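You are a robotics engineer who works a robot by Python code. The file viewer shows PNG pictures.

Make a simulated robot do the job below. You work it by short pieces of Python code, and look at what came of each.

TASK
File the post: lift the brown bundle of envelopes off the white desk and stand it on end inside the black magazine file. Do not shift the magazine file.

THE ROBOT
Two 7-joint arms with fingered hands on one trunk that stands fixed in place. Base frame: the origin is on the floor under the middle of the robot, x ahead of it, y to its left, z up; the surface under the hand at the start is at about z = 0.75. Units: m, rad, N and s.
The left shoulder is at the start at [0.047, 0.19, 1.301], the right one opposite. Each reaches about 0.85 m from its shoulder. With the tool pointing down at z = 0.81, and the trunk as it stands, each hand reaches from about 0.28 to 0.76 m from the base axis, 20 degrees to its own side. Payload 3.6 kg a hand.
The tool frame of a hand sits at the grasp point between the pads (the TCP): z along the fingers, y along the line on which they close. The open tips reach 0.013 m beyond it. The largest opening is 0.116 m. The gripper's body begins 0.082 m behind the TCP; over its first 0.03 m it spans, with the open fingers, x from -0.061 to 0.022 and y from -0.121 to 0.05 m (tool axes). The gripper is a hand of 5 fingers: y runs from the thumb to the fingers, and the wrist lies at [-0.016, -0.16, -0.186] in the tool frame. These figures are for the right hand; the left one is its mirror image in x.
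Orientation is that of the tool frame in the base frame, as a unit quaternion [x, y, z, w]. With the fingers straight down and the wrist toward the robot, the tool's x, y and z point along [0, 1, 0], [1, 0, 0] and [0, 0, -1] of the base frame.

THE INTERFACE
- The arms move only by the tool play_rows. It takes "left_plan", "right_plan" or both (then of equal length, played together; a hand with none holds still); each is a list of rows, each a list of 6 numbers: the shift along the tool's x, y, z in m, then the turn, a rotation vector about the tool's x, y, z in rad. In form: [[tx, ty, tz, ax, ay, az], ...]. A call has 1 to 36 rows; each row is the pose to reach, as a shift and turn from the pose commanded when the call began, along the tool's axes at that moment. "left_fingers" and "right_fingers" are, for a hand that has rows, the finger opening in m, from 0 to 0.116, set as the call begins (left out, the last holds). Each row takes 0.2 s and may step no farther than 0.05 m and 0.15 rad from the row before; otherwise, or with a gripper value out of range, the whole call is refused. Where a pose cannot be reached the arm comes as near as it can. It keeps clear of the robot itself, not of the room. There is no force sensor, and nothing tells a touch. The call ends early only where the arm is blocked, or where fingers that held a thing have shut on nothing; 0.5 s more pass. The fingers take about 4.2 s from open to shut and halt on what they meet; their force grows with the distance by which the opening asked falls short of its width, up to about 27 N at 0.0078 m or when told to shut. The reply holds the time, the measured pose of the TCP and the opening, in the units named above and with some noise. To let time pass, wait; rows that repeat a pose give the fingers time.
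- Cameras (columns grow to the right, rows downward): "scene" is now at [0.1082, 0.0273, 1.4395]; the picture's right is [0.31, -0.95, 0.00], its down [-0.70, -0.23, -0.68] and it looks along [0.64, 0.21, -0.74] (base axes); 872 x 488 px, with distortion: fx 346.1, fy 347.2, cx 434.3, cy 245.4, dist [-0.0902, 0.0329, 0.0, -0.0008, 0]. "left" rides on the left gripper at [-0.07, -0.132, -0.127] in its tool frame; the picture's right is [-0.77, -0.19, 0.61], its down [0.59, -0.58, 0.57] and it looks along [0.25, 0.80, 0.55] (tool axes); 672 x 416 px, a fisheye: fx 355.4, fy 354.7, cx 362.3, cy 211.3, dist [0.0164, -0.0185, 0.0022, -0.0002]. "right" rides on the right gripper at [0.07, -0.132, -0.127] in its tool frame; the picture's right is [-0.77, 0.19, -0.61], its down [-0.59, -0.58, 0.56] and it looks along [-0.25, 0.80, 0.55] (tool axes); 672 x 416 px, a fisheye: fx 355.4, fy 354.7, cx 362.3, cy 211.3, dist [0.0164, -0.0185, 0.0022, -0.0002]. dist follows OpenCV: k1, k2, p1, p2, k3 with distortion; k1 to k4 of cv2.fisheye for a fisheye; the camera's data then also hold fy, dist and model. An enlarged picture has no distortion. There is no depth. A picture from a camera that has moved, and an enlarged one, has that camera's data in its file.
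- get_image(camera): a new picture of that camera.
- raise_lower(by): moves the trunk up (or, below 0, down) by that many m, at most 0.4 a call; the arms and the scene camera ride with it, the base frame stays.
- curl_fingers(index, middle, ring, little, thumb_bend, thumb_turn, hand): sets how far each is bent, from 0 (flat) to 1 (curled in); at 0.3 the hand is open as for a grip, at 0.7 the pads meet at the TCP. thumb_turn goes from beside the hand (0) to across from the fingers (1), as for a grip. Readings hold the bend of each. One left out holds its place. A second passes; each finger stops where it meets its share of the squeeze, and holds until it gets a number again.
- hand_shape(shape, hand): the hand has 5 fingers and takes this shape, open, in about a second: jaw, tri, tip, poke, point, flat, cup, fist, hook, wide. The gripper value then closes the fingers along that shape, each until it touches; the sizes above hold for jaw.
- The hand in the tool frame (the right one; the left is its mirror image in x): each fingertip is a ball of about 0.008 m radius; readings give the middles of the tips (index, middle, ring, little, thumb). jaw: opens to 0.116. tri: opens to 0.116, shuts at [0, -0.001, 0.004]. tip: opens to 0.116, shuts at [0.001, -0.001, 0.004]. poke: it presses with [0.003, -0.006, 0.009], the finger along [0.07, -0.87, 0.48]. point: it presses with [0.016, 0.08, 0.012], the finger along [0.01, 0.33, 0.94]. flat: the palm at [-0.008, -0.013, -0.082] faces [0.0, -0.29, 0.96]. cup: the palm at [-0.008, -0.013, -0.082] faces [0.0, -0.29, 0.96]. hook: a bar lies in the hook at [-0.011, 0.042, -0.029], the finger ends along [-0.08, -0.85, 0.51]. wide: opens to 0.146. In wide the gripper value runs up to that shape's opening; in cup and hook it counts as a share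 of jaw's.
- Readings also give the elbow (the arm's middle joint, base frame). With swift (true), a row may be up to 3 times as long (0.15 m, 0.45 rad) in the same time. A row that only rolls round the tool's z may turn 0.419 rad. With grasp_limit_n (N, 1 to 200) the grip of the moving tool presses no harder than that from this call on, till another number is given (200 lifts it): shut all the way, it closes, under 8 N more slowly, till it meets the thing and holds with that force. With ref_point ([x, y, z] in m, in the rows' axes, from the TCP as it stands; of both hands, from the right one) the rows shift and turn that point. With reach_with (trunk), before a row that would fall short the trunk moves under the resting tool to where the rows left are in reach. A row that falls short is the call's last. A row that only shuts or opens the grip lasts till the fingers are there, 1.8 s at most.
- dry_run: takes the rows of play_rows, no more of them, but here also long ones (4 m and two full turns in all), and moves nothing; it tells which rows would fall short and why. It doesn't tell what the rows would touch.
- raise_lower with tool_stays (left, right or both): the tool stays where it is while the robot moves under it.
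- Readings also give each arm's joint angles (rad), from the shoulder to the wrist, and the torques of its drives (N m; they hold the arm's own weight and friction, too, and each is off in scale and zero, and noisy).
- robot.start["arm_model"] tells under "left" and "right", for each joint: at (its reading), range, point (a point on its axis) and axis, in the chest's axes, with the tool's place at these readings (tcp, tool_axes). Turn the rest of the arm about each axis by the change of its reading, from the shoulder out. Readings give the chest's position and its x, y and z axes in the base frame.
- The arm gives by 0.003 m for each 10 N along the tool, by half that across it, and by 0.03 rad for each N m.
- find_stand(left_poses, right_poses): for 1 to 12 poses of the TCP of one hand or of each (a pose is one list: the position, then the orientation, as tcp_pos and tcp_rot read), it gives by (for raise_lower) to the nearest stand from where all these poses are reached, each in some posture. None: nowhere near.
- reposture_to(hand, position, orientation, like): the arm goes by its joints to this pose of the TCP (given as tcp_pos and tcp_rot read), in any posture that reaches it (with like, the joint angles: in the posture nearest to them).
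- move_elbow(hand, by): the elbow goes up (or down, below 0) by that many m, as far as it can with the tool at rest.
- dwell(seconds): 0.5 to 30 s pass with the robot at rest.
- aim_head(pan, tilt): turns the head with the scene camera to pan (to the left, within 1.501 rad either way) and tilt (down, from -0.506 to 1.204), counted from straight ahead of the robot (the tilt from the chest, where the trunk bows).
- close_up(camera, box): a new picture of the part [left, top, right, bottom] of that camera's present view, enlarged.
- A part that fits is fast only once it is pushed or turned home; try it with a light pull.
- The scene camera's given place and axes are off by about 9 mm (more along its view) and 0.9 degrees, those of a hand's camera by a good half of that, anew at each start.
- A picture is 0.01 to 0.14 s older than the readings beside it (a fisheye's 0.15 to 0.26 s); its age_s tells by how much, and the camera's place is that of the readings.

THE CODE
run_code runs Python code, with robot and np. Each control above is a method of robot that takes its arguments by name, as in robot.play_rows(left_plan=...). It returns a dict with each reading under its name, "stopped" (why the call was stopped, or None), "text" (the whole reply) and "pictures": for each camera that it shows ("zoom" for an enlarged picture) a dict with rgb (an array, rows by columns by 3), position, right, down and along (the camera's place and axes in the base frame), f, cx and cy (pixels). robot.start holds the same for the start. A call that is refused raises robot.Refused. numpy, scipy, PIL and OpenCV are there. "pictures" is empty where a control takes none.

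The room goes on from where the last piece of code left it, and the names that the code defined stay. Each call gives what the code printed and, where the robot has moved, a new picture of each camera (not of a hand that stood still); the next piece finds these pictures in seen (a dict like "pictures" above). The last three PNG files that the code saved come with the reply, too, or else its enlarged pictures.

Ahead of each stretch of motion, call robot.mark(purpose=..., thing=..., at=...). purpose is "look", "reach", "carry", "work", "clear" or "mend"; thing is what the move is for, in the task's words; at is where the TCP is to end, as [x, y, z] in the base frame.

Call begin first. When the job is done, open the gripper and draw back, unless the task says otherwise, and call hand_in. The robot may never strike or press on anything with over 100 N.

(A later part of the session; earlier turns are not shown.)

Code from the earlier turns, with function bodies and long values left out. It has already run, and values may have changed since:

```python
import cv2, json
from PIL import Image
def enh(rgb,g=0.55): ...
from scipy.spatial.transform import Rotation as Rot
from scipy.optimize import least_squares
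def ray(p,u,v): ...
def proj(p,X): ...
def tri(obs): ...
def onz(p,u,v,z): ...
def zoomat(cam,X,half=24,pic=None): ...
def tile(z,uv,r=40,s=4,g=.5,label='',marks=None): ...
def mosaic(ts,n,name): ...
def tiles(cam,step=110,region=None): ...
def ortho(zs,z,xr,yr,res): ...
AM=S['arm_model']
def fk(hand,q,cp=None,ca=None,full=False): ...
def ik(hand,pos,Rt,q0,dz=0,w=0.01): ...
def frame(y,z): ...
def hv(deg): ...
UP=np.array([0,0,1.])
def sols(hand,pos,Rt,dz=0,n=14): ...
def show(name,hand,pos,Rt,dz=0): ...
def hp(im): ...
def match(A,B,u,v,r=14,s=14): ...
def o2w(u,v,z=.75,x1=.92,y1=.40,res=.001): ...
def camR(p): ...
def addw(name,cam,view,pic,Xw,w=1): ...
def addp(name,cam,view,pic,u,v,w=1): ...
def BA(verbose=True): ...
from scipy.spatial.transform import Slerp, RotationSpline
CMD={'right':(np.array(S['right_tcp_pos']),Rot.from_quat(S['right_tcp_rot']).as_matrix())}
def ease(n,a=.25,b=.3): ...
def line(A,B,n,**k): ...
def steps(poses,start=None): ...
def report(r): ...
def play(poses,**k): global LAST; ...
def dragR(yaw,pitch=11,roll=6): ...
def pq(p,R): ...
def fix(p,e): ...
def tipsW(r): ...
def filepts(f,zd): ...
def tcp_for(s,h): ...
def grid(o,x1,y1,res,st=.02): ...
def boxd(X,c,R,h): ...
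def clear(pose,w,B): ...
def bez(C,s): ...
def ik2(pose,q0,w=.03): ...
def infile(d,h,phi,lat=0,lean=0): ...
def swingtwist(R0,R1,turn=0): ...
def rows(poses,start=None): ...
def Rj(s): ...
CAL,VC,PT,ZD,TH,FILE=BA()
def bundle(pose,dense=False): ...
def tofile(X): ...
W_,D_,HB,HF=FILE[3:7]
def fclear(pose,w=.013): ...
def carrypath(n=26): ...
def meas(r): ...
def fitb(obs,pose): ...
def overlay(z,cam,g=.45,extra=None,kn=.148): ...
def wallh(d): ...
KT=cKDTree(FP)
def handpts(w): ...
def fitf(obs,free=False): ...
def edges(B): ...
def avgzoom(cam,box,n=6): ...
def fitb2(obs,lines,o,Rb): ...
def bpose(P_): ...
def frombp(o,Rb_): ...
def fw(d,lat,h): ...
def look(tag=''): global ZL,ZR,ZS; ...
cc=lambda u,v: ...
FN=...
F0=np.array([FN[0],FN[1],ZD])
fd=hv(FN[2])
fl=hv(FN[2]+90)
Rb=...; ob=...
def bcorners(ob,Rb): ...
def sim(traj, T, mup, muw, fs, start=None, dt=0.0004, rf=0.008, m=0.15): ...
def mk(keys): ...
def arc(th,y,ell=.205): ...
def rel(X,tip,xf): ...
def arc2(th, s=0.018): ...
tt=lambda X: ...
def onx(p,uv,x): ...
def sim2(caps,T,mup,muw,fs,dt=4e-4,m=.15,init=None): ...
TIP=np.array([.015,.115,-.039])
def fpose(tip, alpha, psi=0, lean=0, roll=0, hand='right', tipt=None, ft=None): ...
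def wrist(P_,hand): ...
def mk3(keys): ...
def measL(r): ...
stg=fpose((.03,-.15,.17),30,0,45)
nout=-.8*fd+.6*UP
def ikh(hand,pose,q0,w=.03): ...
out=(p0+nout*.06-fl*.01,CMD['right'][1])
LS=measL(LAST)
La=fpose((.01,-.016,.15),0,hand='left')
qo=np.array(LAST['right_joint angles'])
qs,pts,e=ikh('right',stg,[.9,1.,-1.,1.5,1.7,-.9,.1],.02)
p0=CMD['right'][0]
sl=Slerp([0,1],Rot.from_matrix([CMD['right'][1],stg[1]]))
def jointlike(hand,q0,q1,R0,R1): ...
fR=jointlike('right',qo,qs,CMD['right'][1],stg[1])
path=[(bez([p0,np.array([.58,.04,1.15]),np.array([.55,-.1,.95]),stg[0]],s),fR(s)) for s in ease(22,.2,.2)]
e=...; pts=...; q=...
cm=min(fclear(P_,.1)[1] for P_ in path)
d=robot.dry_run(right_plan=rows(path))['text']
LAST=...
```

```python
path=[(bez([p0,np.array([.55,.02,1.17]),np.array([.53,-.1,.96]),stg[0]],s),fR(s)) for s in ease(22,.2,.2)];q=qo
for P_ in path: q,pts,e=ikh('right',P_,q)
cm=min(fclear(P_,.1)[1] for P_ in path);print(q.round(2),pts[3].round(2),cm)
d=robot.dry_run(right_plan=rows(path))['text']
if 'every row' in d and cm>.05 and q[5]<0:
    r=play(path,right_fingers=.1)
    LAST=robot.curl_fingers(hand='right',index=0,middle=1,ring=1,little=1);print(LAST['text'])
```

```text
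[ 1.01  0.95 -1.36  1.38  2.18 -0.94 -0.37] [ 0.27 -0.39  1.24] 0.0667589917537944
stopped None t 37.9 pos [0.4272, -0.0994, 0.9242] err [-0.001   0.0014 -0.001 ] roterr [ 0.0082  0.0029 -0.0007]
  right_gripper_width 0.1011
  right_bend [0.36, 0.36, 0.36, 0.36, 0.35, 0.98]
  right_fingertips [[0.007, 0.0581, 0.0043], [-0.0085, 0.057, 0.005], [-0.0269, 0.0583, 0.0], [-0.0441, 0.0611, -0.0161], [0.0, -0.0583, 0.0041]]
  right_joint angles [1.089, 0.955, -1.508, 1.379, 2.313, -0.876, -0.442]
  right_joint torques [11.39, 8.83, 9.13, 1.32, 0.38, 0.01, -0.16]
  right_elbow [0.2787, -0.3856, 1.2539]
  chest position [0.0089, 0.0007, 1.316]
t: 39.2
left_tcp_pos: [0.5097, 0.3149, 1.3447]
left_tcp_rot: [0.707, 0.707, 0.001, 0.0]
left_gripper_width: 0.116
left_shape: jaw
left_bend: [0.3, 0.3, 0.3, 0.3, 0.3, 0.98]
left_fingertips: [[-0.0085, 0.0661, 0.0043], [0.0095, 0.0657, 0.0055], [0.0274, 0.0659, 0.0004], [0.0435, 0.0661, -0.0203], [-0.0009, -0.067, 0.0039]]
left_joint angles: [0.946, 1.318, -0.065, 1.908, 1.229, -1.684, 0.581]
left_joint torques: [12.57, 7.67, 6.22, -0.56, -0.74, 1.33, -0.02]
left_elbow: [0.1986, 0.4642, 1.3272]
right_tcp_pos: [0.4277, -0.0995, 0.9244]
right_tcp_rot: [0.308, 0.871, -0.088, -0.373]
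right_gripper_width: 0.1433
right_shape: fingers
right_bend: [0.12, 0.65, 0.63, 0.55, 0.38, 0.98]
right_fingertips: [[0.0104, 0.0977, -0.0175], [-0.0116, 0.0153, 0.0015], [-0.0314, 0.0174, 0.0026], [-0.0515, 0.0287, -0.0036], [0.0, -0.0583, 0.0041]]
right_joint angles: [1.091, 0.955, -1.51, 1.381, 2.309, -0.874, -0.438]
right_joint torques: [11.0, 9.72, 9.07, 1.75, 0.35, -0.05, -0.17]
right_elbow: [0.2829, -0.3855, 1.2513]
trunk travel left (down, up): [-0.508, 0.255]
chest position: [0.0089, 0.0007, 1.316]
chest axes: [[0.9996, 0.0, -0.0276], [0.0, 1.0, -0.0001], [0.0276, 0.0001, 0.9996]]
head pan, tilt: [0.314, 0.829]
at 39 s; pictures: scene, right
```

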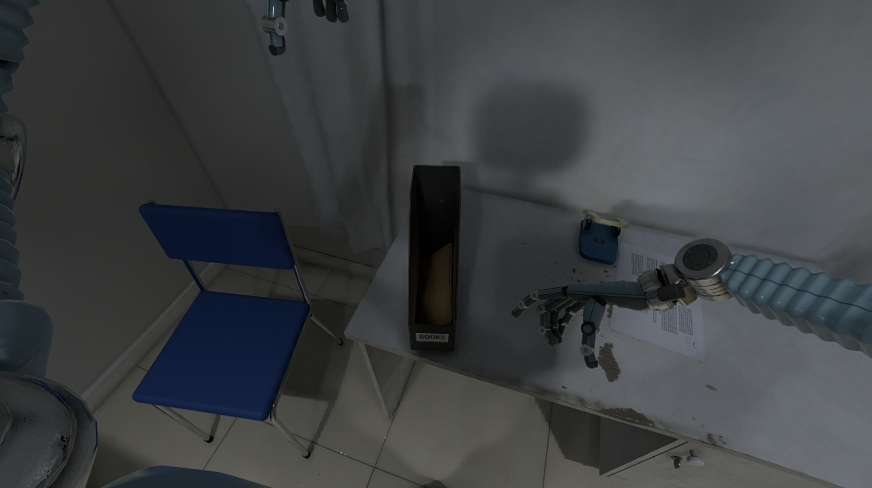

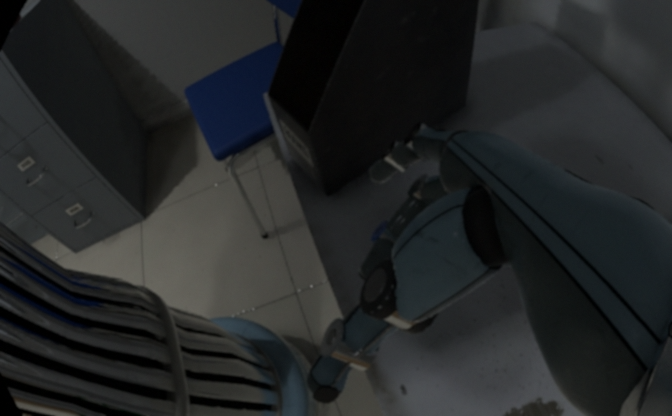

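```python
CMD['right']=meas(LAST);CMD['left']=measL(LAST)
La=fpose((.01,-.016,.16),0,hand='left')
pathL=line(CMD['left'],La,16);print(steps(pathL,CMD['left']))
seqL=[fpose((.01,-.016,.04),0,hand='left'),fpose((.075,-.016,.04),0,hand='left'),fpose((.08,-.016,.08),12,hand='left'),fpose((.09,-.016,.105),35,-5,hand='left'),fpose((.095,-.016,.118),50,-8,roll=-15,hand='left'),fpose((.10,-.016,.13),65,-10,roll=-30,hand='left'),fpose((.125,-.016,.176),78,-10,roll=-50,hand='left'),fpose((.06,-.005,.19),78,-10,roll=-50,hand='left')]
q=np.array(LAST['left_joint angles'])
for i,P_ in enumerate(pathL+seqL):
    q,pts,e=ikh('left',P_,q)
    if i>14 or i%3==0: print(P_[0].round(3),q.round(2),pts[3].round(2),round(e,3),'wrist',wrist(P_,'left').round(2))
print(robot.dry_run(left_plan=rows(pathL+seqL,CMD['left']))['text'])
```

```text
(np.float64(0.033461264275141914), 0.09416732923896547)
[0.507 0.312 1.339] [ 0.94  1.32 -0.07  1.92  1.23 -1.69  0.6 ] [0.2  0.47 1.33] 0.0 wrist [0.35 0.33 1.53]
[0.481 0.274 1.276] [ 0.96  1.24 -0.19  1.99  1.27 -1.83  0.78] [0.21 0.45 1.31] 0.0 wrist [0.37 0.29 1.49]
[0.447 0.226 1.194] [ 0.95  1.11 -0.35  2.01  1.32 -1.95  1.  ] [0.24 0.43 1.28] 0.0 wrist [0.39 0.24 1.43]
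[0.412 0.177 1.113] [ 0.89  0.95 -0.49  1.96  1.34 -2.    1.16] [0.26 0.4  1.23] 0.0 wrist [0.43 0.2  1.36]
[0.38  0.131 1.035] [ 0.82  0.78 -0.62  1.81  1.35 -1.98  1.24] [0.26 0.37 1.19] 0.0 wrist [0.45 0.16 1.27]
[0.364 0.109 0.998] [ 0.79  0.7  -0.68  1.71  1.35 -1.97  1.25] [0.26 0.35 1.16] 0.0 wrist [0.47 0.15 1.22]
[0.364 0.109 0.878] [ 0.69  0.62 -0.82  1.49  1.17 -1.73  1.07] [0.24 0.33 1.13] 0.0 wrist [0.47 0.15 1.1 ]
[0.427 0.127 0.878] [ 0.82  0.55 -0.82  1.16  1.18 -1.7   0.87] [0.28 0.3  1.15] 0.001 wrist [0.53 0.17 1.1 ]
[0.415 0.124 0.9  ] [ 0.73  0.66 -0.8   1.56  1.05 -1.7   1.1 ] [0.25 0.34 1.14] 0.0 wrist [0.47 0.15 1.14]
[0.403 0.131 0.881] [ 0.57  0.76 -0.89  1.96  0.62 -1.57  1.26] [0.21 0.37 1.12] 0.001 wrist [0.37 0.13 1.12]
[0.405 0.159 0.866] [ 0.54  0.82 -1.09  2.06  0.25 -1.52  1.19] [0.19 0.39 1.13] 0.0 wrist [0.31 0.13 1.09]
[0.417 0.184 0.858] [ 0.53  0.81 -1.29  2.04 -0.17 -1.54  1.15] [0.18 0.39 1.12] 0.0 wrist [0.27 0.12 1.04]
[0.451 0.211 0.901] [ 0.62  0.79 -1.44  1.98 -0.43 -1.69  0.99] [0.21 0.38 1.13] 0.0 wrist [0.26 0.11 1.02]
[0.385 0.203 0.915] [ 0.54  0.8  -1.51  2.16 -0.54 -1.87  0.96] [0.18 0.38 1.12] 0.0 wrist [0.2  0.1  1.04]
every row is in reach
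left fingertips at the last pose, as now bent (base frame): [[0.45, 0.187, 0.91], [0.451, 0.199, 0.925], [0.451, 0.207, 0.941], [0.449, 0.203, 0.966], [0.32, 0.215, 0.908]]
at 39 s; pictures: scene
```

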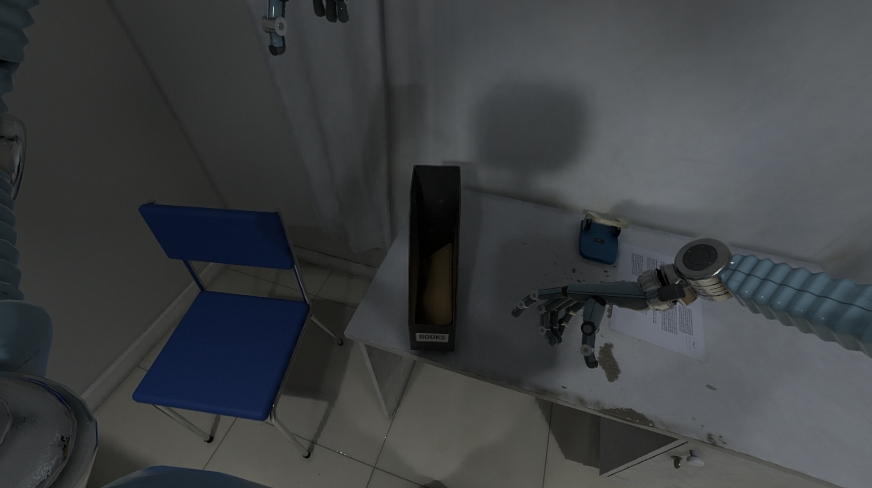

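```python
def pointpts(hand):
    P_=[]
    def chain(ch):
        ch=np.array(ch)
        for A,B in zip(ch,ch[1:]): P_.extend([A+(B-A)*t for t in np.linspace(0,1,7)])
    M=np.array([.012,.012,-.083]);u=(TIP-M)/np.linalg.norm(TIP-M)
    chain([(*TIP,.008),(*(TIP-u*.02),.008),(*(TIP-u*.054),.0095),(*(M+u*.015),.0095),(*M,.012),(.008,-.08,-.125,.02)])
    for x,xp,dy,Lp in ((-.010,-.010,.006,.06),(-.031,-.030,-.001,.056),(-.05,-.054,-.012,.046)):
        m=np.array([x,.012+dy,-.081]);p=np.array([xp,m[1]+Lp*.26,m[2]+Lp*.96])
        chain([(x*.7,-.08,-.125,.02),(*m,.012),(*p,.0095),(xp,p[1]-.034,p[2]+.002,.008),(xp,p[1]-.05,p[2]-.01,.008)])
    chain([(0,-.062,.004,.011),(0,-.064,-.016,.011),(0,-.06,-.05,.015),(0,-.07,-.1,.022)])
    P_+=[(-.016,-.16,-.186,.055),(-.016,-.115,-.145,.038),(.07,-.132,-.127,.028)]
    return np.array(P_)*[1 if hand=='right' else -1,1,1,1]
def hw(P_,hand):
    h=pointpts(hand);return P_[0]+h[:,:3]@P_[1].T,h[:,3]
def pclear(P_,hand,skip=0):
    X,r_=hw(P_,hand);return float((KT.query(tofile(X))[0]-r_)[skip:].min()-.0015)
def hhclear(PL,PR):
    X,r1=hw(PL,'left');Y,r2=hw(PR,'right');return float((np.linalg.norm(X[:,None]-Y[None],axis=2)-r1[:,None]-r2[None]).min())
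def tipW(hand,r=None):
    r=r or LAST;P_=measL(r) if hand=='left' else meas(r);return P_[0]+P_[1]@np.array(r[hand+'_fingertips'][0])
def play2(left=None,right=None,**k):
    global LAST
    if left: k['left_plan']=rows(left,CMD['left'])
    if right: k['right_plan']=rows(right,CMD['right'])
    d=robot.dry_run(**{a_:b_ for a_,b_ in k.items() if a_.endswith('plan')})['text']
    if 'every row' not in d: raise RuntimeError(d)
    r=LAST=robot.play_rows(**k);print('stopped',r['stopped'],'t',r['t'])
    for hnd,pl,m in (('left',left,measL(r)),('right',right,meas(r))):
        if pl:
            print(hnd,'err',m[0]-pl[-1][0],Rot.from_matrix(m[1]@pl[-1][1].T).as_rotvec(),'tip in file',tofile(tipW(hnd))[0])
            print('  ',r[hnd+'_bend'],r[hnd+'_fingertips'][0],r[hnd+'_joint angles'],r[hnd+'_joint torques'])
            CMD[hnd]=m if r['stopped'] else pl[-1]
    return r
sl=Slerp([0,1],Rot.from_matrix([CMD['left'][1],La[1]]))
pathL=[(bez([CMD['left'][0],np.array([.41,.19,1.19]),La[0]],s),sl(min(s,1)).as_matrix()) for s in ease(17)]
cs=[round(pclear(P_,'left'),3) for P_ in pathL];print(cs,hhclear(La,CMD['right']))
if min(cs)>.018:
    robot.mark(purpose='mend',thing='brown bundle of envelopes',at=[float(v) for v in seqL[0][0]])
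    LAST=robot.curl_fingers(hand='left',index=0,middle=1,ring=1,little=1)
    r=play2(left=pathL);print(r['left_fingertips'],r['right_bend'],r['right_fingertips'])
```

```text
[0.304, 0.296, 0.27, 0.236, 0.201, 0.166, 0.13, 0.096, 0.068, 0.053, 0.05, 0.048, 0.047, 0.038, 0.031, 0.027, 0.025] 0.11802243471092572
stopped None t 45.1
left err [ 0.0006 -0.0006  0.0017] [-0.0023  0.0028 -0.0011] tip in file [ 0.0063 -0.0147  0.16  ]
   [0.0, 1.0, 1.0, 0.84, 0.3, 0.98] [-0.0128, 0.1149, -0.0349] [0.956, 0.846, -0.951, 1.723, 1.543, -1.745, 1.286] [15.62, 4.33, 6.98, 1.37, 0.44, -0.2, -0.04]
[[-0.0128, 0.1149, -0.0349], [0.0108, -0.0268, -0.0542], [0.0259, -0.0304, -0.0613], [0.0306, -0.036, -0.0199], [0.0004, -0.0678, 0.0031]] [0.0, 1.0, 1.0, 0.98, 0.35, 0.98] [[0.0132, 0.1137, -0.0357], [-0.01, -0.0272, -0.0537], [-0.0254, -0.0306, -0.0609], [-0.037, -0.0344, -0.0618], [0.0, -0.0583, 0.0041]]
at 45 s; pictures: scene, right, left
```

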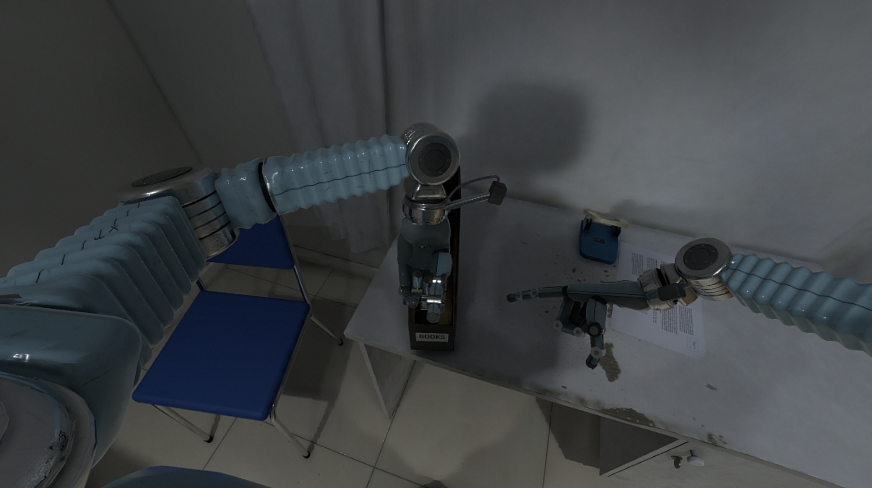

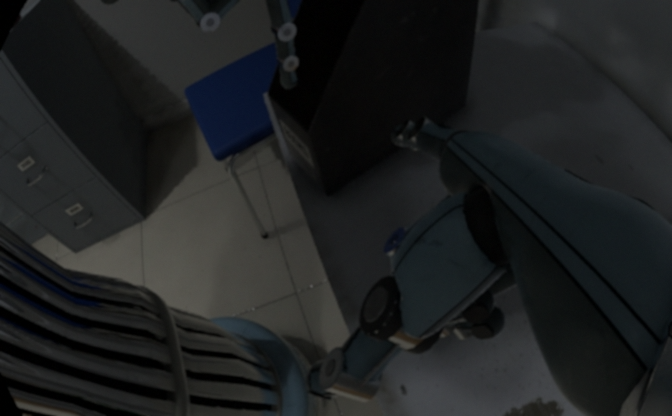

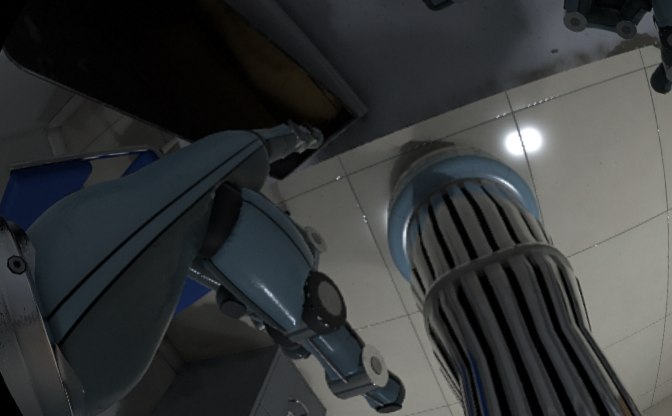

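```python
zA=avgzoom('right',[215,0,415,200],4);zB=avgzoom('left',[250,65,380,195],4);zC=avgzoom('scene',[395,270,475,355],4)
def mark3(z,cam,pts,g=.45,col=(255,0,0)):
    im=overlay(z,cam,g);p=fix(z,CAL[cam])
    for u,v in proj(p,np.array(pts)): cv2.circle(im,(int(round(u)),int(round(v))),2,(0,255,0),-1)
    return im
Bc=bcorners(ob,Rb);pts=[tipW('left')]+[Bc['FRb']+(Bc['FLb']-Bc['FRb'])*t for t in np.linspace(0,1,8)]
for n_,z,c in (('a',zA,'right'),('b',zB,'left'),('c',zC,'scene')): Image.fromarray(mark3(z,c,pts)).save(n_+'.png')
```

```text
at 45 s; pictures: a.png, b.png, c.png
```

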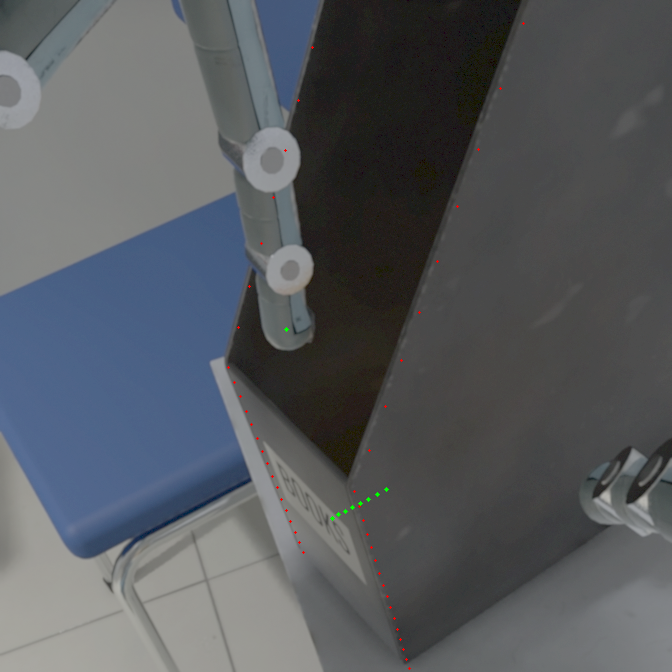

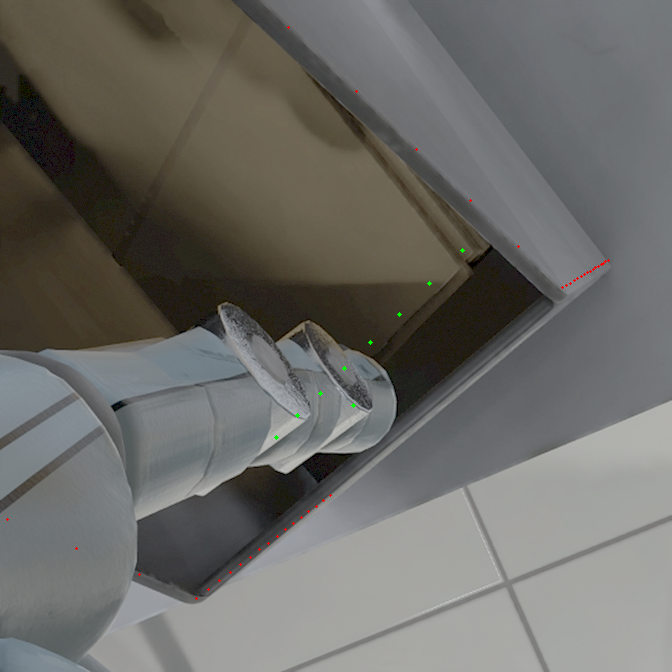

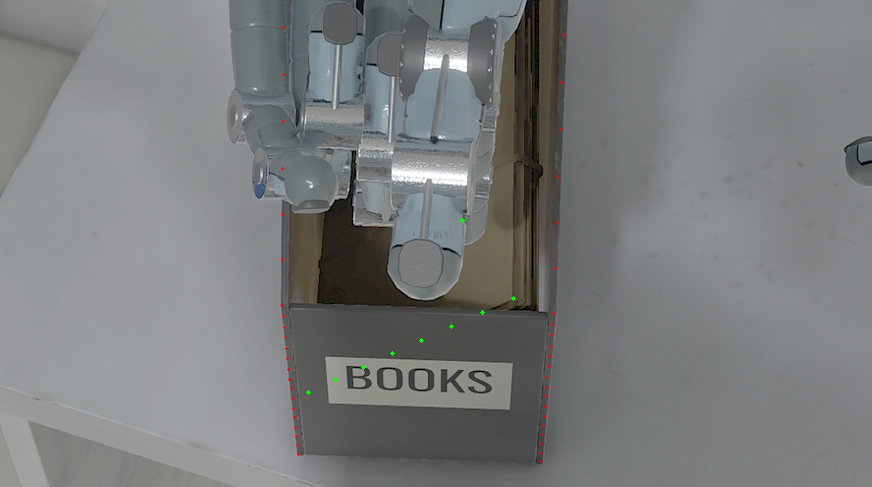

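```python
cA=fix(zA,CAL['right']);cB=fix(zB,CAL['left']);cC=fix(zC,CAL['scene'])
J={}
for nm,o in {'PIP':[(cA,272,160),(cB,266,358)],'DIP':[(cA,290,270),(cB,337,364)],'tip':[(cA,287,324),(cB,343,400)],'FTR':[(cA,349,483),(cB,563,302),(cC,553,316)],'FTL':[(cA,226,364),(cB,199,603),(cC,283,309)],'FBR':[(cA,406,662),(cB,610,265),(cC,543,465)],'FBL':[(cA,301,551),(cC,297,455)]}.items():
    X,e=tri(o);J[nm]=X;print(nm,tofile(X)[0],e,'tool',(X-measL(LAST)[0])@measL(LAST)[1])
print('left cam in file',tofile(cB['position']),'right cam',tofile(cA['position']))
for uv in ((553,298),(420,410),(260,545)): print('rim inner',tofile(onz(cB,*uv,ZD+HF))[0])
for uv in ((232,361),(290,417),(347,473)): print('rim inner R',tofile(onz(cA,*uv,ZD+HF))[0])
def onplane(p,uv,o,n):
    c,d=ray(p,*uv);return c+d*((o-c)@n)/(d@n)
for uv in ((470,272),(430,315),(390,358),(458,268)): print('end edge',tofile(onplane(cB,uv,Bc['FRb'],Rb[:,2]))[0])
print('lower corner',tofile(onplane(cB,(492,249),Bc['FR'],Rb[:,2]))[0])
k=cA['f']/((J['PIP']-cA['position'])@cA['along']);print('PIP dia',57/k,'DIP',47/k*1.05,'tip',53/k*1.1)
for uv in ((262,325),(315,320),(243,235),(301,225),(185,0),(247,0),(210,100),(275,95)): print(uv,tofile(onplane(cA,uv,fw(0,-.014,0),fl))[0])
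```

```text
PIP [ 0.0147 -0.0244  0.2163] [0.0001, 0.0001] tool [-0.0208  0.0661 -0.0646]
DIP [ 0.0109 -0.0226  0.1832] [0.0001, 0.0001] tool [-0.0201  0.0951 -0.0482]
tip [ 0.0076 -0.0141  0.161 ] [0.0002, 0.0002] tool [-0.0122  0.1145 -0.0365]
FTR [-0.0018 -0.0459  0.1163] [0.0013, 0.0005, 0.0012] tool [-0.0453  0.1512 -0.0109]
FTL [-0.0012  0.0462  0.1141] [0.0009, 0.0002, 0.001] tool [ 0.0468  0.1559 -0.0095]
FBR [-0.0017 -0.047   0.0046] [0.0015, 0.0004, 0.0019] tool [-0.0495  0.2543  0.0322]
FBL [-0.0008  0.0468  0.001 ] [0.0002, 0.0002] tool [0.0442 0.2603 0.0339]
left cam in file [[-0.0054 -0.0817  0.4213]] right cam [[-0.0923 -0.288   0.3597]]
rim inner [-0.0004 -0.0442  0.1129]
rim inner [-0.0003 -0.0119  0.1129]
rim inner [-0.0002  0.0295  0.1129]
rim inner R [0.003  0.0484 0.1129]
rim inner R [0.0032 0.0031 0.1129]
rim inner R [ 0.0031 -0.0373  0.1129]
end edge [ 0.014  -0.0318  0.0896]
end edge [ 0.0136 -0.0177  0.0752]
end edge [ 0.0132 -0.0019  0.0593]
end edge [ 0.0162 -0.0302  0.0879]
lower corner [ 0.0154 -0.036   0.0752]
PIP dia 0.015995175750281622 DIP 0.013848454794322774 tip 0.016359978004235415
(262, 325) [-0.0009 -0.014   0.165 ]
(315, 320) [ 0.0174 -0.014   0.1572]
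(243, 235) [ 0.0029 -0.014   0.1947]
(301, 225) [ 0.022  -0.014   0.1891]
(185, 0) [ 0.0084 -0.014   0.255 ]
(247, 0) [ 0.0246 -0.014   0.2497]
(210, 100) [ 0.0064 -0.014   0.232 ]
(275, 95) [ 0.0252 -0.014   0.2262]
at 45 s; pictures: none, as the robot has not moved
```

```python
TIP=np.array([.013,.1145,-.0357]);FT=np.array([0,.865,.502]);FT/=np.linalg.norm(FT)
def pointpts(hand):
    P_=[]
    def chain(ch):
        ch=np.array(ch)
        for A,B in zip(ch,ch[1:]): P_.extend([A+(B-A)*t for t in np.linspace(0,1,7)])
    u=FT;M=TIP-u*.113
    chain([(*TIP,.008),(*(TIP-u*.02),.008),(*(TIP-u*.054),.0085),(*(M+u*.015),.009),(*M,.012),(.008,-.08,-.125,.02)])
    for x,xp,dy,Lp in ((-.010,-.010,.006,.06),(-.031,-.030,-.001,.056),(-.05,-.052,-.012,.046)):
        m=np.array([x,.013+dy,-.086]);p=np.array([xp,m[1]+Lp*.2,m[2]+Lp*.98])
        chain([(x*.7,-.08,-.125,.02),(*m,.012),(*p,.0095),(xp,p[1]-.034,p[2]-.004,.008),(xp,p[1]-.05,p[2]-.02,.008)])
    chain([(0,-.062,.004,.011),(0,-.064,-.016,.011),(0,-.06,-.05,.015),(0,-.07,-.1,.022)])
    P_+=[(-.016,-.16,-.186,.055),(-.016,-.115,-.145,.038),(.07,-.132,-.127,.028)]
    return np.array(P_)*[1 if hand=='right' else -1,1,1,1]
CMD['left']=(measL(LAST)[0]*.7+CMD['left'][0]*.3,CMD['left'][1])
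LP=lambda d,lat,h,al=0,psi=0,roll=0,lean=0:fpose((d,lat,h),al,psi,lean,roll,hand='left')
a1=LP(.0105,-.015,.135)
path=line(CMD['left'],a1,4,a=.5,b=.01)+[LP(.010,-.015,h) for h in (.123,.111,.100)]+[LP(.009,-.015,h) for h in (.091,.085,.082)]+[LP(.0105,-.015,.0805),LP(.013,-.015,.0795),LP(.0155,-.015,.079),LP(.0175,-.015,.0785)]
print(steps(path,CMD['left']))
r=play2(left=path)
def look2():
    global zA,zB,cA,cB
    zA=avgzoom('right',[215,0,415,200],3);zB=avgzoom('left',[225,40,405,220],3);cA=fix(zA,CAL['right']);cB=fix(zB,CAL['left'])
    pts=[tipW('left')]+[Bc['FRb']+(Bc['FLb']-Bc['FRb'])*t for t in np.linspace(0,1,8)]
    for n_,z,c in (('a',zA,'right'),('b',zB,'left')): Image.fromarray(mark3(z,c,pts)).save(n_+'.png')
look2()
```

```text
(np.float64(0.012010412149464326), 0.03941655263270952)
stopped None t 49.2
left err [-0.0015 -0.0015  0.0003] [-0.0015  0.0023  0.    ] tip in file [ 0.014  -0.0166  0.0778]
   [0.01, 1.0, 1.0, 0.97, 0.3, 0.98] [-0.0135, 0.1144, -0.0341] [0.819, 0.817, -1.033, 1.728, 1.292, -1.546, 1.257] [14.11, 4.79, 6.23, 2.74, 0.34, 0.03, -0.08]
at 49 s; pictures: scene, left, a.png, b.png
```

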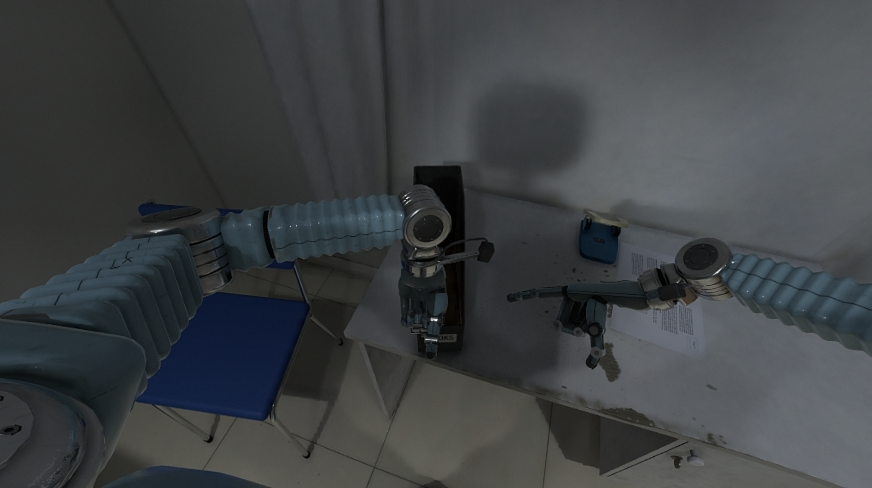

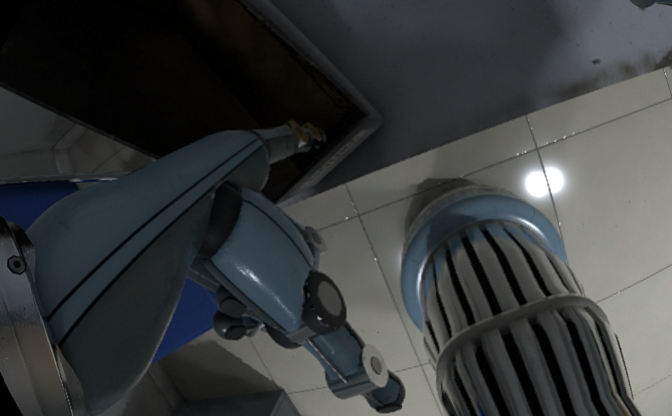

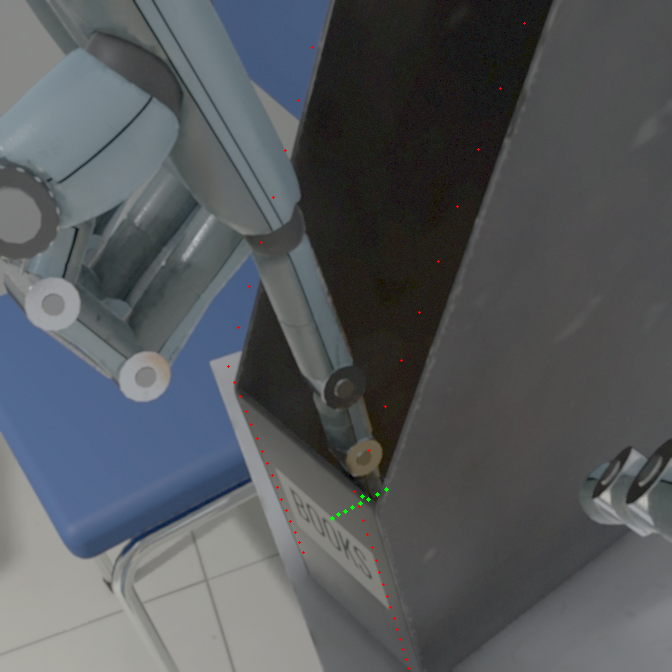

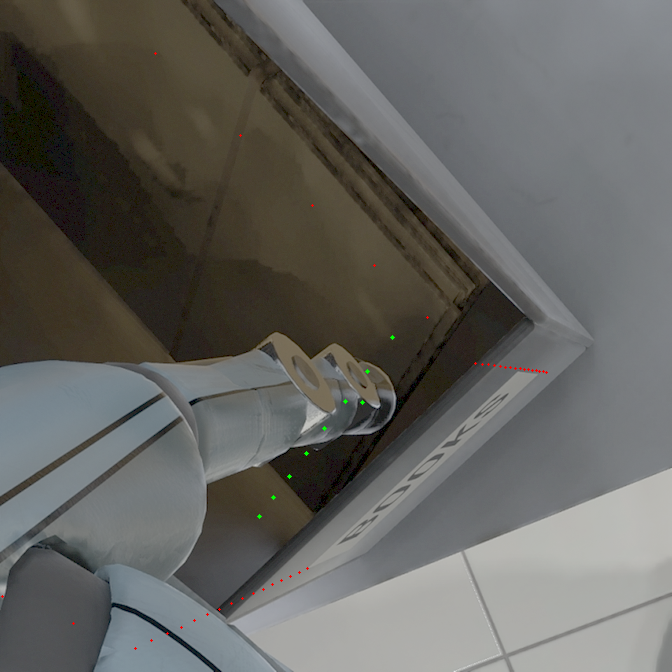

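```python
zC=avgzoom('scene',[385,155,495,365],3);cC=fix(zC,CAL['scene']);Image.fromarray(cv2.resize(overlay(zC,'scene')[:,286:586],None,fx=2,fy=2,interpolation=cv2.INTER_CUBIC)).save('c.png')
zA2=avgzoom('right',[250,0,490,240],3);cA2=fix(zA2,CAL['right']);Image.fromarray(overlay(zA2,'right')).save('a.png')
zB2=avgzoom('left',[280,75,392,187],10);cB2=fix(zB2,CAL['left']);Image.fromarray(enh(zB2['rgb'],.4)).save('b.png')
```

```text
at 49 s; pictures: c.png, a.png, b.png
```

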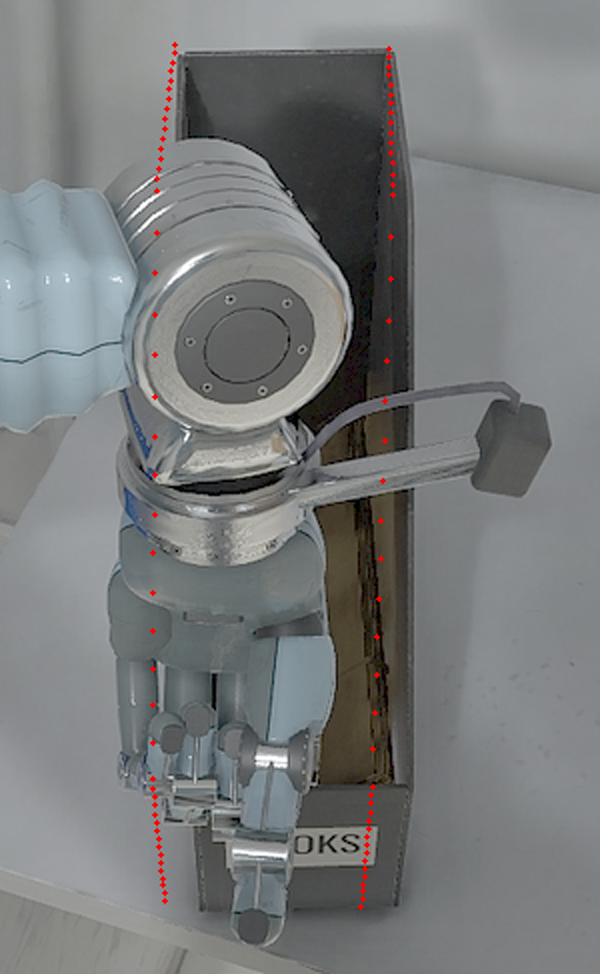

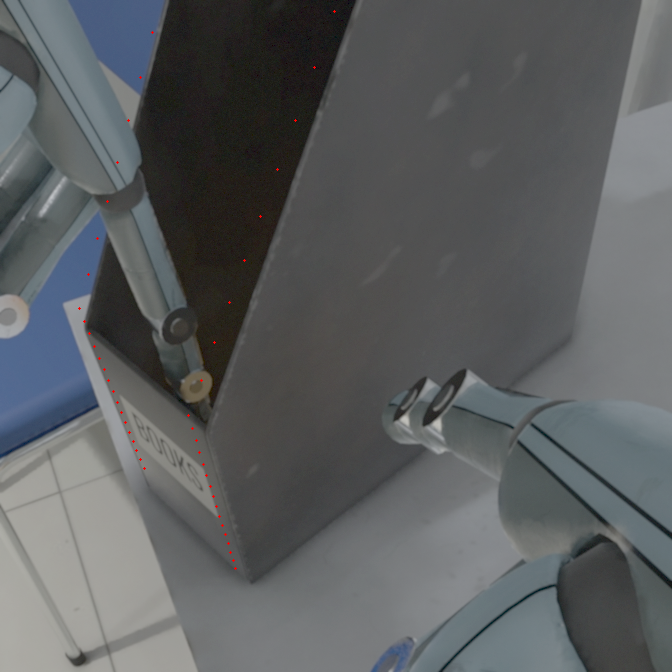

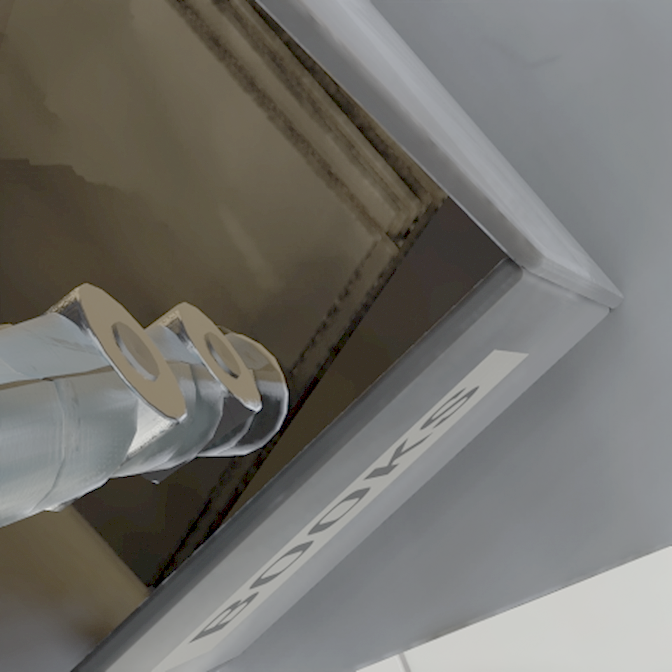

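```python
def setfile(x):
    global FN,F0,fd,fl
    FN=np.array(x[:3]);F0=np.array([FN[0],FN[1],ZD]);fd=hv(FN[2]);fl=hv(FN[2]+90)
o_=[(cC,'BTL',*cc(179,51)),(cC,'BTR',*cc(396,48)),(cC,'FTR',*cc(412,786)),(cC,'FBR',*cc(398,908)),(cC,'FBL',*cc(200,911)),(cA2,'FTL',84,327),(cA2,'FTR',208,431),(cA2,'FBR',251,583),(cA2,'FBL',148,487),(cA2,'BBR',572,338),(cB2,'FTR',526,268),(cB2,'FBR',624,298),(cB,'FTL',224,623)]
print('before',FN);x=fitf(o_);fitf(o_,True);setfile(x)
print('tip',tofile(tipW('left')),'cam',tofile(cB2['position']))
n_=(fl+UP)/np.sqrt(2);o0=fw(0,-.0334,.0912)
for uv in ((400,248),(350,318),(300,385),(240,475),(165,570)): print('end edge',tofile(onplane(cB2,uv,o0,n_))[0])
for uv in ((378,236),(180,0)): print('top edge',tofile(onplane(cB2,uv,o0,n_))[0])
print('bottom edge',tofile(onplane(cB2,(148,590),o0,n_))[0],tofile(onplane(cB2,(72,505),o0,n_))[0])
print('lower corner',tofile(onplane(cB2,(447,198),o0-n_*TH,n_))[0])
for uv in ((507,258),(330,420),(148,592)): print('rim inner',tofile(onz(cB2,*uv,ZD+HF+.001))[0])
print('band',tofile(onplane(cB,(255,78),o0,n_))[0])
print('DIP',tofile(tri([(cA,363,457),(cB2,222,354)])[0]),'PIP',tofile(tri([(cA,344,387),(cB2,135,351)])[0]))
```

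```text
before [ 0.4311  0.1323 16.179 ]
file [ 0.4328  0.1162 19.3657] res [0.4 1.3 1.2 1.8 1.3 1.4 2.3 2.5 1.5 3.5 2.5 1.7 3.7]
file [ 0.4324  0.1153 19.3723  0.0023 -0.32   -0.0712] res [1.3 1.3 0.5 1.  0.6 1.1 1.9 1.9 0.6 1.2 2.6 1.3 3.5]
tip [[ 0.0169 -0.0017  0.0778]] cam [[-0.0297 -0.0579  0.3372]]
end edge [ 0.0137 -0.0332  0.091 ]
end edge [ 0.0138 -0.0211  0.0789]
end edge [ 0.0141 -0.0079  0.0657]
end edge [0.0138 0.0117 0.0461]
end edge [0.0149 0.0386 0.0192]
top edge [ 0.0169 -0.032   0.0898]
top edge [ 0.0538 -0.0325  0.0903]
bottom edge [0.0153 0.0453 0.0125] [0.0346 0.0454 0.0124]
lower corner [ 0.0161 -0.0407  0.08  ]
rim inner [ 0.0008 -0.0437  0.1139]
rim inner [ 0.0011 -0.0167  0.1139]
rim inner [0.0011 0.0132 0.1139]
band [ 0.0772 -0.0321  0.0899]
DIP [[ 0.0175 -0.0104  0.1039]] PIP [[ 0.0176 -0.0105  0.1367]]
at 49 s; pictures: none, as the robot has not moved
```

```python
mup=np.array([.35,.5,.5,.5,.7,.7,1.,1.,.4,.6]);muw=np.array([.25,.2,.35,.5,.3,.5,.3,.5,.4,.6]);fs=np.full(10,6.)
for lat,y1,pre_ in ((-.018,-.018,.003),(-.018,.01,.003),(-.018,.033,.003),(-.018,.033,.005)):
    h0=.039-lat-.016
    kL=[(0,.012,lat,h0,0,0),(.4,.015+pre_,lat,h0,2,0),(1.2,.019+pre_,lat,h0+.04,12,0),(1.8,.028+pre_,lat,h0+.066,35,0),(2.4,.042,lat,.128,60,0)]
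    for i,th in enumerate((28,36,44,52,60,68,76,84)):
        y=lat+(y1-lat)*min(1,(i+1)/4);d,h=arc(th,y,.198);kL.append((3.0+.6*i,d,y,max(h,.12),65,0))
    k=kL[-1];kL.append((k[0]+.6,k[1]-.04,k[2],k[3]+.02,65,0))
    tL=mk(kL);log,mx=sim2(lambda t:[tL(t)],8.4,mup,muw,fs);print(lat,y1,pre_,mx.round(1))
    for t,th,xf,X in log[3::2]: print('%.1f'%t,th.round(0),(xf*1000).round(0),(rel(X[2],tL(t)[0],xf[2])*1000).round(0),(X[2][[3,5,7]]*1000).round(0).astype(int).tolist())
```

```text
-0.018 -0.018 0.003 [6.3 6.3 6.4 6.4 6.3 6.4 6.3 6.4 6.4 6.5]
1.2 [10. 10. 10. 10. 10. 10. 10. 10. 10. 10.] [1. 1. 1. 1. 1. 1. 1. 1. 1. 1.] [110. -10.  17.] [[231, 33, 3], [27, -42, 121], [13, 35, 42]]
2.0 [18. 19. 19. 19. 19. 19. 19. 19. 19. 19.] [1. 2. 2. 2. 2. 2. 3. 3. 1. 2.] [ 99. -14.  16.] [[218, 28, 2], [33, -38, 155], [8, 35, 75]]
2.8 [-1. 21. 22. 22. 23. 22. 23. 22. 22. 22.] [1. 2. 2. 2. 2. 2. 3. 3. 1. 2.] [ 90. -20.  13.] [[212, 24, 3], [37, -34, 169], [6, 34, 86]]
3.6 [ 0.  0. 28. 29. 29. 29. 30. 30. 23. 29.] [1. 2. 2. 2. 2. 2. 3. 3. 1. 2.] [ 85. -25.  14.] [[202, 16, 3], [46, -26, 191], [6, 33, 106]]
4.4 [ 0.  0. 28. 33. 33. 34. 36. 36. 22. 34.] [1. 2. 2. 2. 2. 2. 3. 3. 1. 2.] [ 76. -49.  14.] [[197, 7, 3], [47, -9, 200], [3, 32, 107]]
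5.2 [ 0.  0. -0. 34. 34. 36. 39. 39.  0. 36.] [1. 2. 2. 2. 2. 2. 3. 3. 1. 2.] [  20. -116.  -89.] [[228, 34, 3], [6, -43, 82], [6, 34, 3]]
6.0 [ 0.  0.  0. 30. -0. 31. 28. 32.  0. 31.] [1. 2. 2. 2. 2. 2. 3. 3. 1. 2.] [  -9. -122.  -98.] [[228, 35, 3], [6, -44, 81], [6, 35, 3]]
6.8 [ 0.  0.  0. 30. -0. 31. -0. 32.  0. 31.] [1. 2. 2. 2. 2. 2. 3. 3. 1. 2.] [ -44. -124. -100.] [[228, 35, 3], [6, -44, 81], [6, 35, 3]]
7.6 [ 0.  0.  0. 30. -0. 31. -0. 32.  0. 31.] [1. 2. 2. 2. 2. 2. 3. 3. 1. 2.] [ -41. -131. -107.] [[228, 35, 3], [6, -44, 81], [6, 35, 3]]
8.4 [ 0.  0.  0. 30. -0. 31. -0. 32.  0. 31.] [1. 2. 2. 2. 2. 2. 3. 3. 1. 2.] [ -19. -138. -114.] [[228, 35, 3], [6, -44, 81], [6, 35, 3]]
-0.018 0.01 0.003 [ 6.3  6.3  6.4  7.1  6.3  8.5  6.6 10.9  6.4 10. ]
1.2 [10. 10. 10. 10. 10. 10. 10. 10. 10. 10.] [1. 1. 1. 1. 1. 1. 1. 1. 1. 1.] [110. -10.  17.] [[231, 33, 3], [27, -42, 121], [13, 35, 42]]
2.0 [18. 19. 19. 19. 19. 19. 19. 19. 19. 19.] [1. 2. 2. 2. 2. 2. 3. 3. 1. 2.] [ 99. -14.  16.] [[218, 28, 2], [34, -38, 155], [8, 35, 75]]
2.8 [-0. 18. 22. 22. 22. 22. 22. 22. 22. 21.] [1. 2. 2. 2. 2. 2. 3. 3. 1. 2.] [ 91. -15.  13.] [[212, 23, 3], [36, -32, 169], [6, 34, 85]]
3.6 [ 0. -0. 23. 24. 24. 24. 24. 23. 23. 23.] [1. 2. 2. 2. 2. 2. 3. 4. 1. 2.] [ 87. -16.  14.] [[206, 2, 3], [40, -8, 187], [4, 32, 90]]
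4.4 [ 0. -0. 23. 24. 24. 28.  0. 28. -0. 27.] [1. 2. 2. 2. 2. 4. 3. 8. 1. 4.] [ 85. -32.  14.] [[202, -17, 3], [43, 16, 191], [3, 32, 89]]
5.2 [ 0. -0.  0. 23.  0. 28. -0. 29. -0. 27.] [1. 2. 2. 2. 2. 4. 3. 8. 1. 4.] [  44. -118.   11.] [[224, -27, 3], [10, 31, 114], [9, 30, 3]]
6.0 [ 0. -0. -0. 23.  0. 27. -0. 27. -0. 26.] [1. 2. 2. 2. 2. 4. 3. 8. 1. 4.] [  18. -133.    4.] [[224, -27, 3], [9, 31, 114], [9, 30, 3]]
6.8 [ 0. -0. -0. 23.  0. 27. -0. 27. -0. 26.] [1. 2. 2. 2. 2. 4. 3. 8. 1. 4.] [ -14. -141.   -5.] [[224, -27, 3], [9, 30, 114], [9, 30, 3]]
7.6 [ 0. -0. -0. 23.  0. 27. -0. 27. -0. 26.] [1. 2. 2. 2. 2. 4. 3. 8. 1. 4.] [ -10. -154.   -4.] [[224, -27, 3], [9, 30, 114], [9, 30, 3]]
8.4 [ 0. -0. -0. 23.  0. 27. -0. 27. -0. 26.] [1. 2. 2. 2. 2. 4. 3. 8. 1. 4.] [  10. -163.    1.] [[224, -27, 3], [9, 30, 114], [9, 30, 3]]
-0.018 0.033 0.003 [ 6.3  6.3  6.4 11.   6.3 11.4  6.3 11.6 10.3 10.5]
1.2 [10. 10. 10. 10. 10. 10. 10. 10. 10. 10.] [1. 1. 1. 1. 1. 1. 1. 1. 1. 1.] [110. -10.  17.] [[231, 33, 3], [27, -42, 121], [13, 35, 42]]
2.0 [18. 19. 19. 19. 19. 19. 19. 19. 19. 19.] [1. 2. 2. 2. 2. 2. 3. 3. 1. 2.] [ 99. -14.  16.] [[218, 28, 2], [34, -38, 155], [8, 35, 76]]
2.8 [ 0. -0. 22. 22. 21. 22. 21. 22. 22. 21.] [1. 2. 2. 2. 2. 2. 3. 3. 1. 2.] [91. -9. 13.] [[212, 23, 3], [36, -32, 169], [6, 34, 85]]
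3.6 [ 0.  0. 22. 22. 20. 22. 20. 21. 22. 22.] [1. 2. 2. 2. 2. 2. 3. 3. 1. 2.] [89. -4. 14.] [[204, -8, 3], [41, 7, 189], [3, 32, 87]]
4.4 [ 0.  0.  0. 20.  0. 20. -0. 20. 18.  0.] [1. 2. 2. 2. 2. 2. 3. 3. 1. 2.] [ 77. -88.   2.] [[224, -24, 3], [8, 30, 114], [8, 30, 3]]
5.2 [ 0.  0.  0. 20.  0. 20.  0. 20. 18. -0.] [1. 2. 2. 2. 2. 2. 3. 3. 1. 2.] [  68. -106.   -8.] [[224, -24, 3], [8, 30, 114], [8, 30, 3]]
6.0 [ 0.  0.  0. 20.  0. 20.  0. 20. 18.  0.] [1. 2. 2. 2. 2. 2. 3. 3. 1. 2.] [  44. -124.  -14.] [[224, -24, 3], [8, 30, 114], [8, 30, 3]]
6.8 [ 0.  0.  0. 20.  0. 20.  0. 20. 18.  0.] [1. 2. 2. 2. 2. 2. 3. 3. 1. 2.] [  13. -136.  -21.] [[224, -24, 3], [8, 30, 114], [8, 30, 3]]
7.6 [ 0.  0.  0. 20.  0. 20.  0. 20. 18.  0.] [1. 2. 2. 2. 2. 2. 3. 3. 1. 2.] [  16. -152.  -20.] [[224, -24, 3], [8, 30, 114], [8, 30, 3]]
8.4 [ 0.  0.  0. 20.  0. 20. -0. 20. 18. -0.] [1. 2. 2. 2. 2. 2. 3. 3. 1. 2.] [  37. -160.  -15.] [[224, -24, 3], [8, 30, 114], [8, 30, 3]]
-0.018 0.033 0.005 [ 6.3  6.3  6.3  7.3  6.3 11.3  6.3 11.4  6.3 11.1]
1.2 [10. 10. 10. 10. 10. 10. 10. 10. 10. 10.] [3. 3. 3. 3. 3. 3. 3. 3. 3. 3.] [110. -10.  17.] [[231, 33, 3], [27, -42, 121], [13, 35, 42]]
2.0 [18. 19. 19. 19. 19. 19. 19. 19. 19. 19.] [3. 4. 4. 4. 4. 4. 5. 5. 3. 4.] [ 99. -14.  16.] [[218, 28, 2], [34, -38, 155], [8, 35, 75]]
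2.8 [ 0.  9. 22. 22. 21. 22. 21. 22. 22. 21.] [3. 4. 4. 4. 4. 4. 5. 5. 3. 4.] [93. -9. 13.] [[212, 24, 3], [36, -33, 168], [6, 34, 85]]
3.6 [ 0. -0. 22. 22. 21. 22. 20. 21. 23. 22.] [3. 4. 4. 4. 4. 4. 5. 5. 3. 4.] [91. -3. 14.] [[204, -8, 3], [40, 6, 189], [3, 32, 87]]
4.4 [ 0. -0. -0.  0. -0. 21.  0. 20. -0. 20.] [3. 4. 4. 4. 4. 4. 5. 5. 3. 4.] [ 79. -88.   3.] [[224, -24, 3], [9, 30, 114], [9, 30, 3]]
5.2 [ 0. -0. -0. -0. -0. 20.  0. 20.  0. 19.] [3. 4. 4. 4. 4. 4. 5. 5. 3. 4.] [  71. -106.   -6.] [[224, -24, 3], [9, 31, 114], [9, 30, 3]]
6.0 [ 0. -0. -0.  0. -0. 20.  0. 20. -0. 19.] [3. 4. 4. 4. 4. 4. 5. 5. 3. 4.] [  46. -125.  -12.] [[224, -24, 3], [9, 31, 114], [9, 30, 3]]
6.8 [ 0. -0. -0.  0. -0. 20. -0. 20. -0. 19.] [3. 4. 4. 4. 4. 4. 5. 5. 3. 4.] [  15. -136.  -20.] [[224, -24, 3], [9, 31, 114], [9, 30, 3]]
7.6 [ 0. -0. -0.  0. -0. 20. -0. 20. -0. 19.] [3. 4. 4. 4. 4. 4. 5. 5. 3. 4.] [  19. -152.  -19.] [[224, -24, 3], [9, 31, 114], [9, 30, 3]]
8.4 [ 0. -0. -0.  0.  0. 20. -0. 20. -0. 19.] [3. 4. 4. 4. 4. 4. 5. 5. 3. 4.] [  40. -161.  -14.] [[224, -24, 3], [9, 31, 114], [9, 30, 3]]
at 49 s; pictures: none, as the robot has not moved
```

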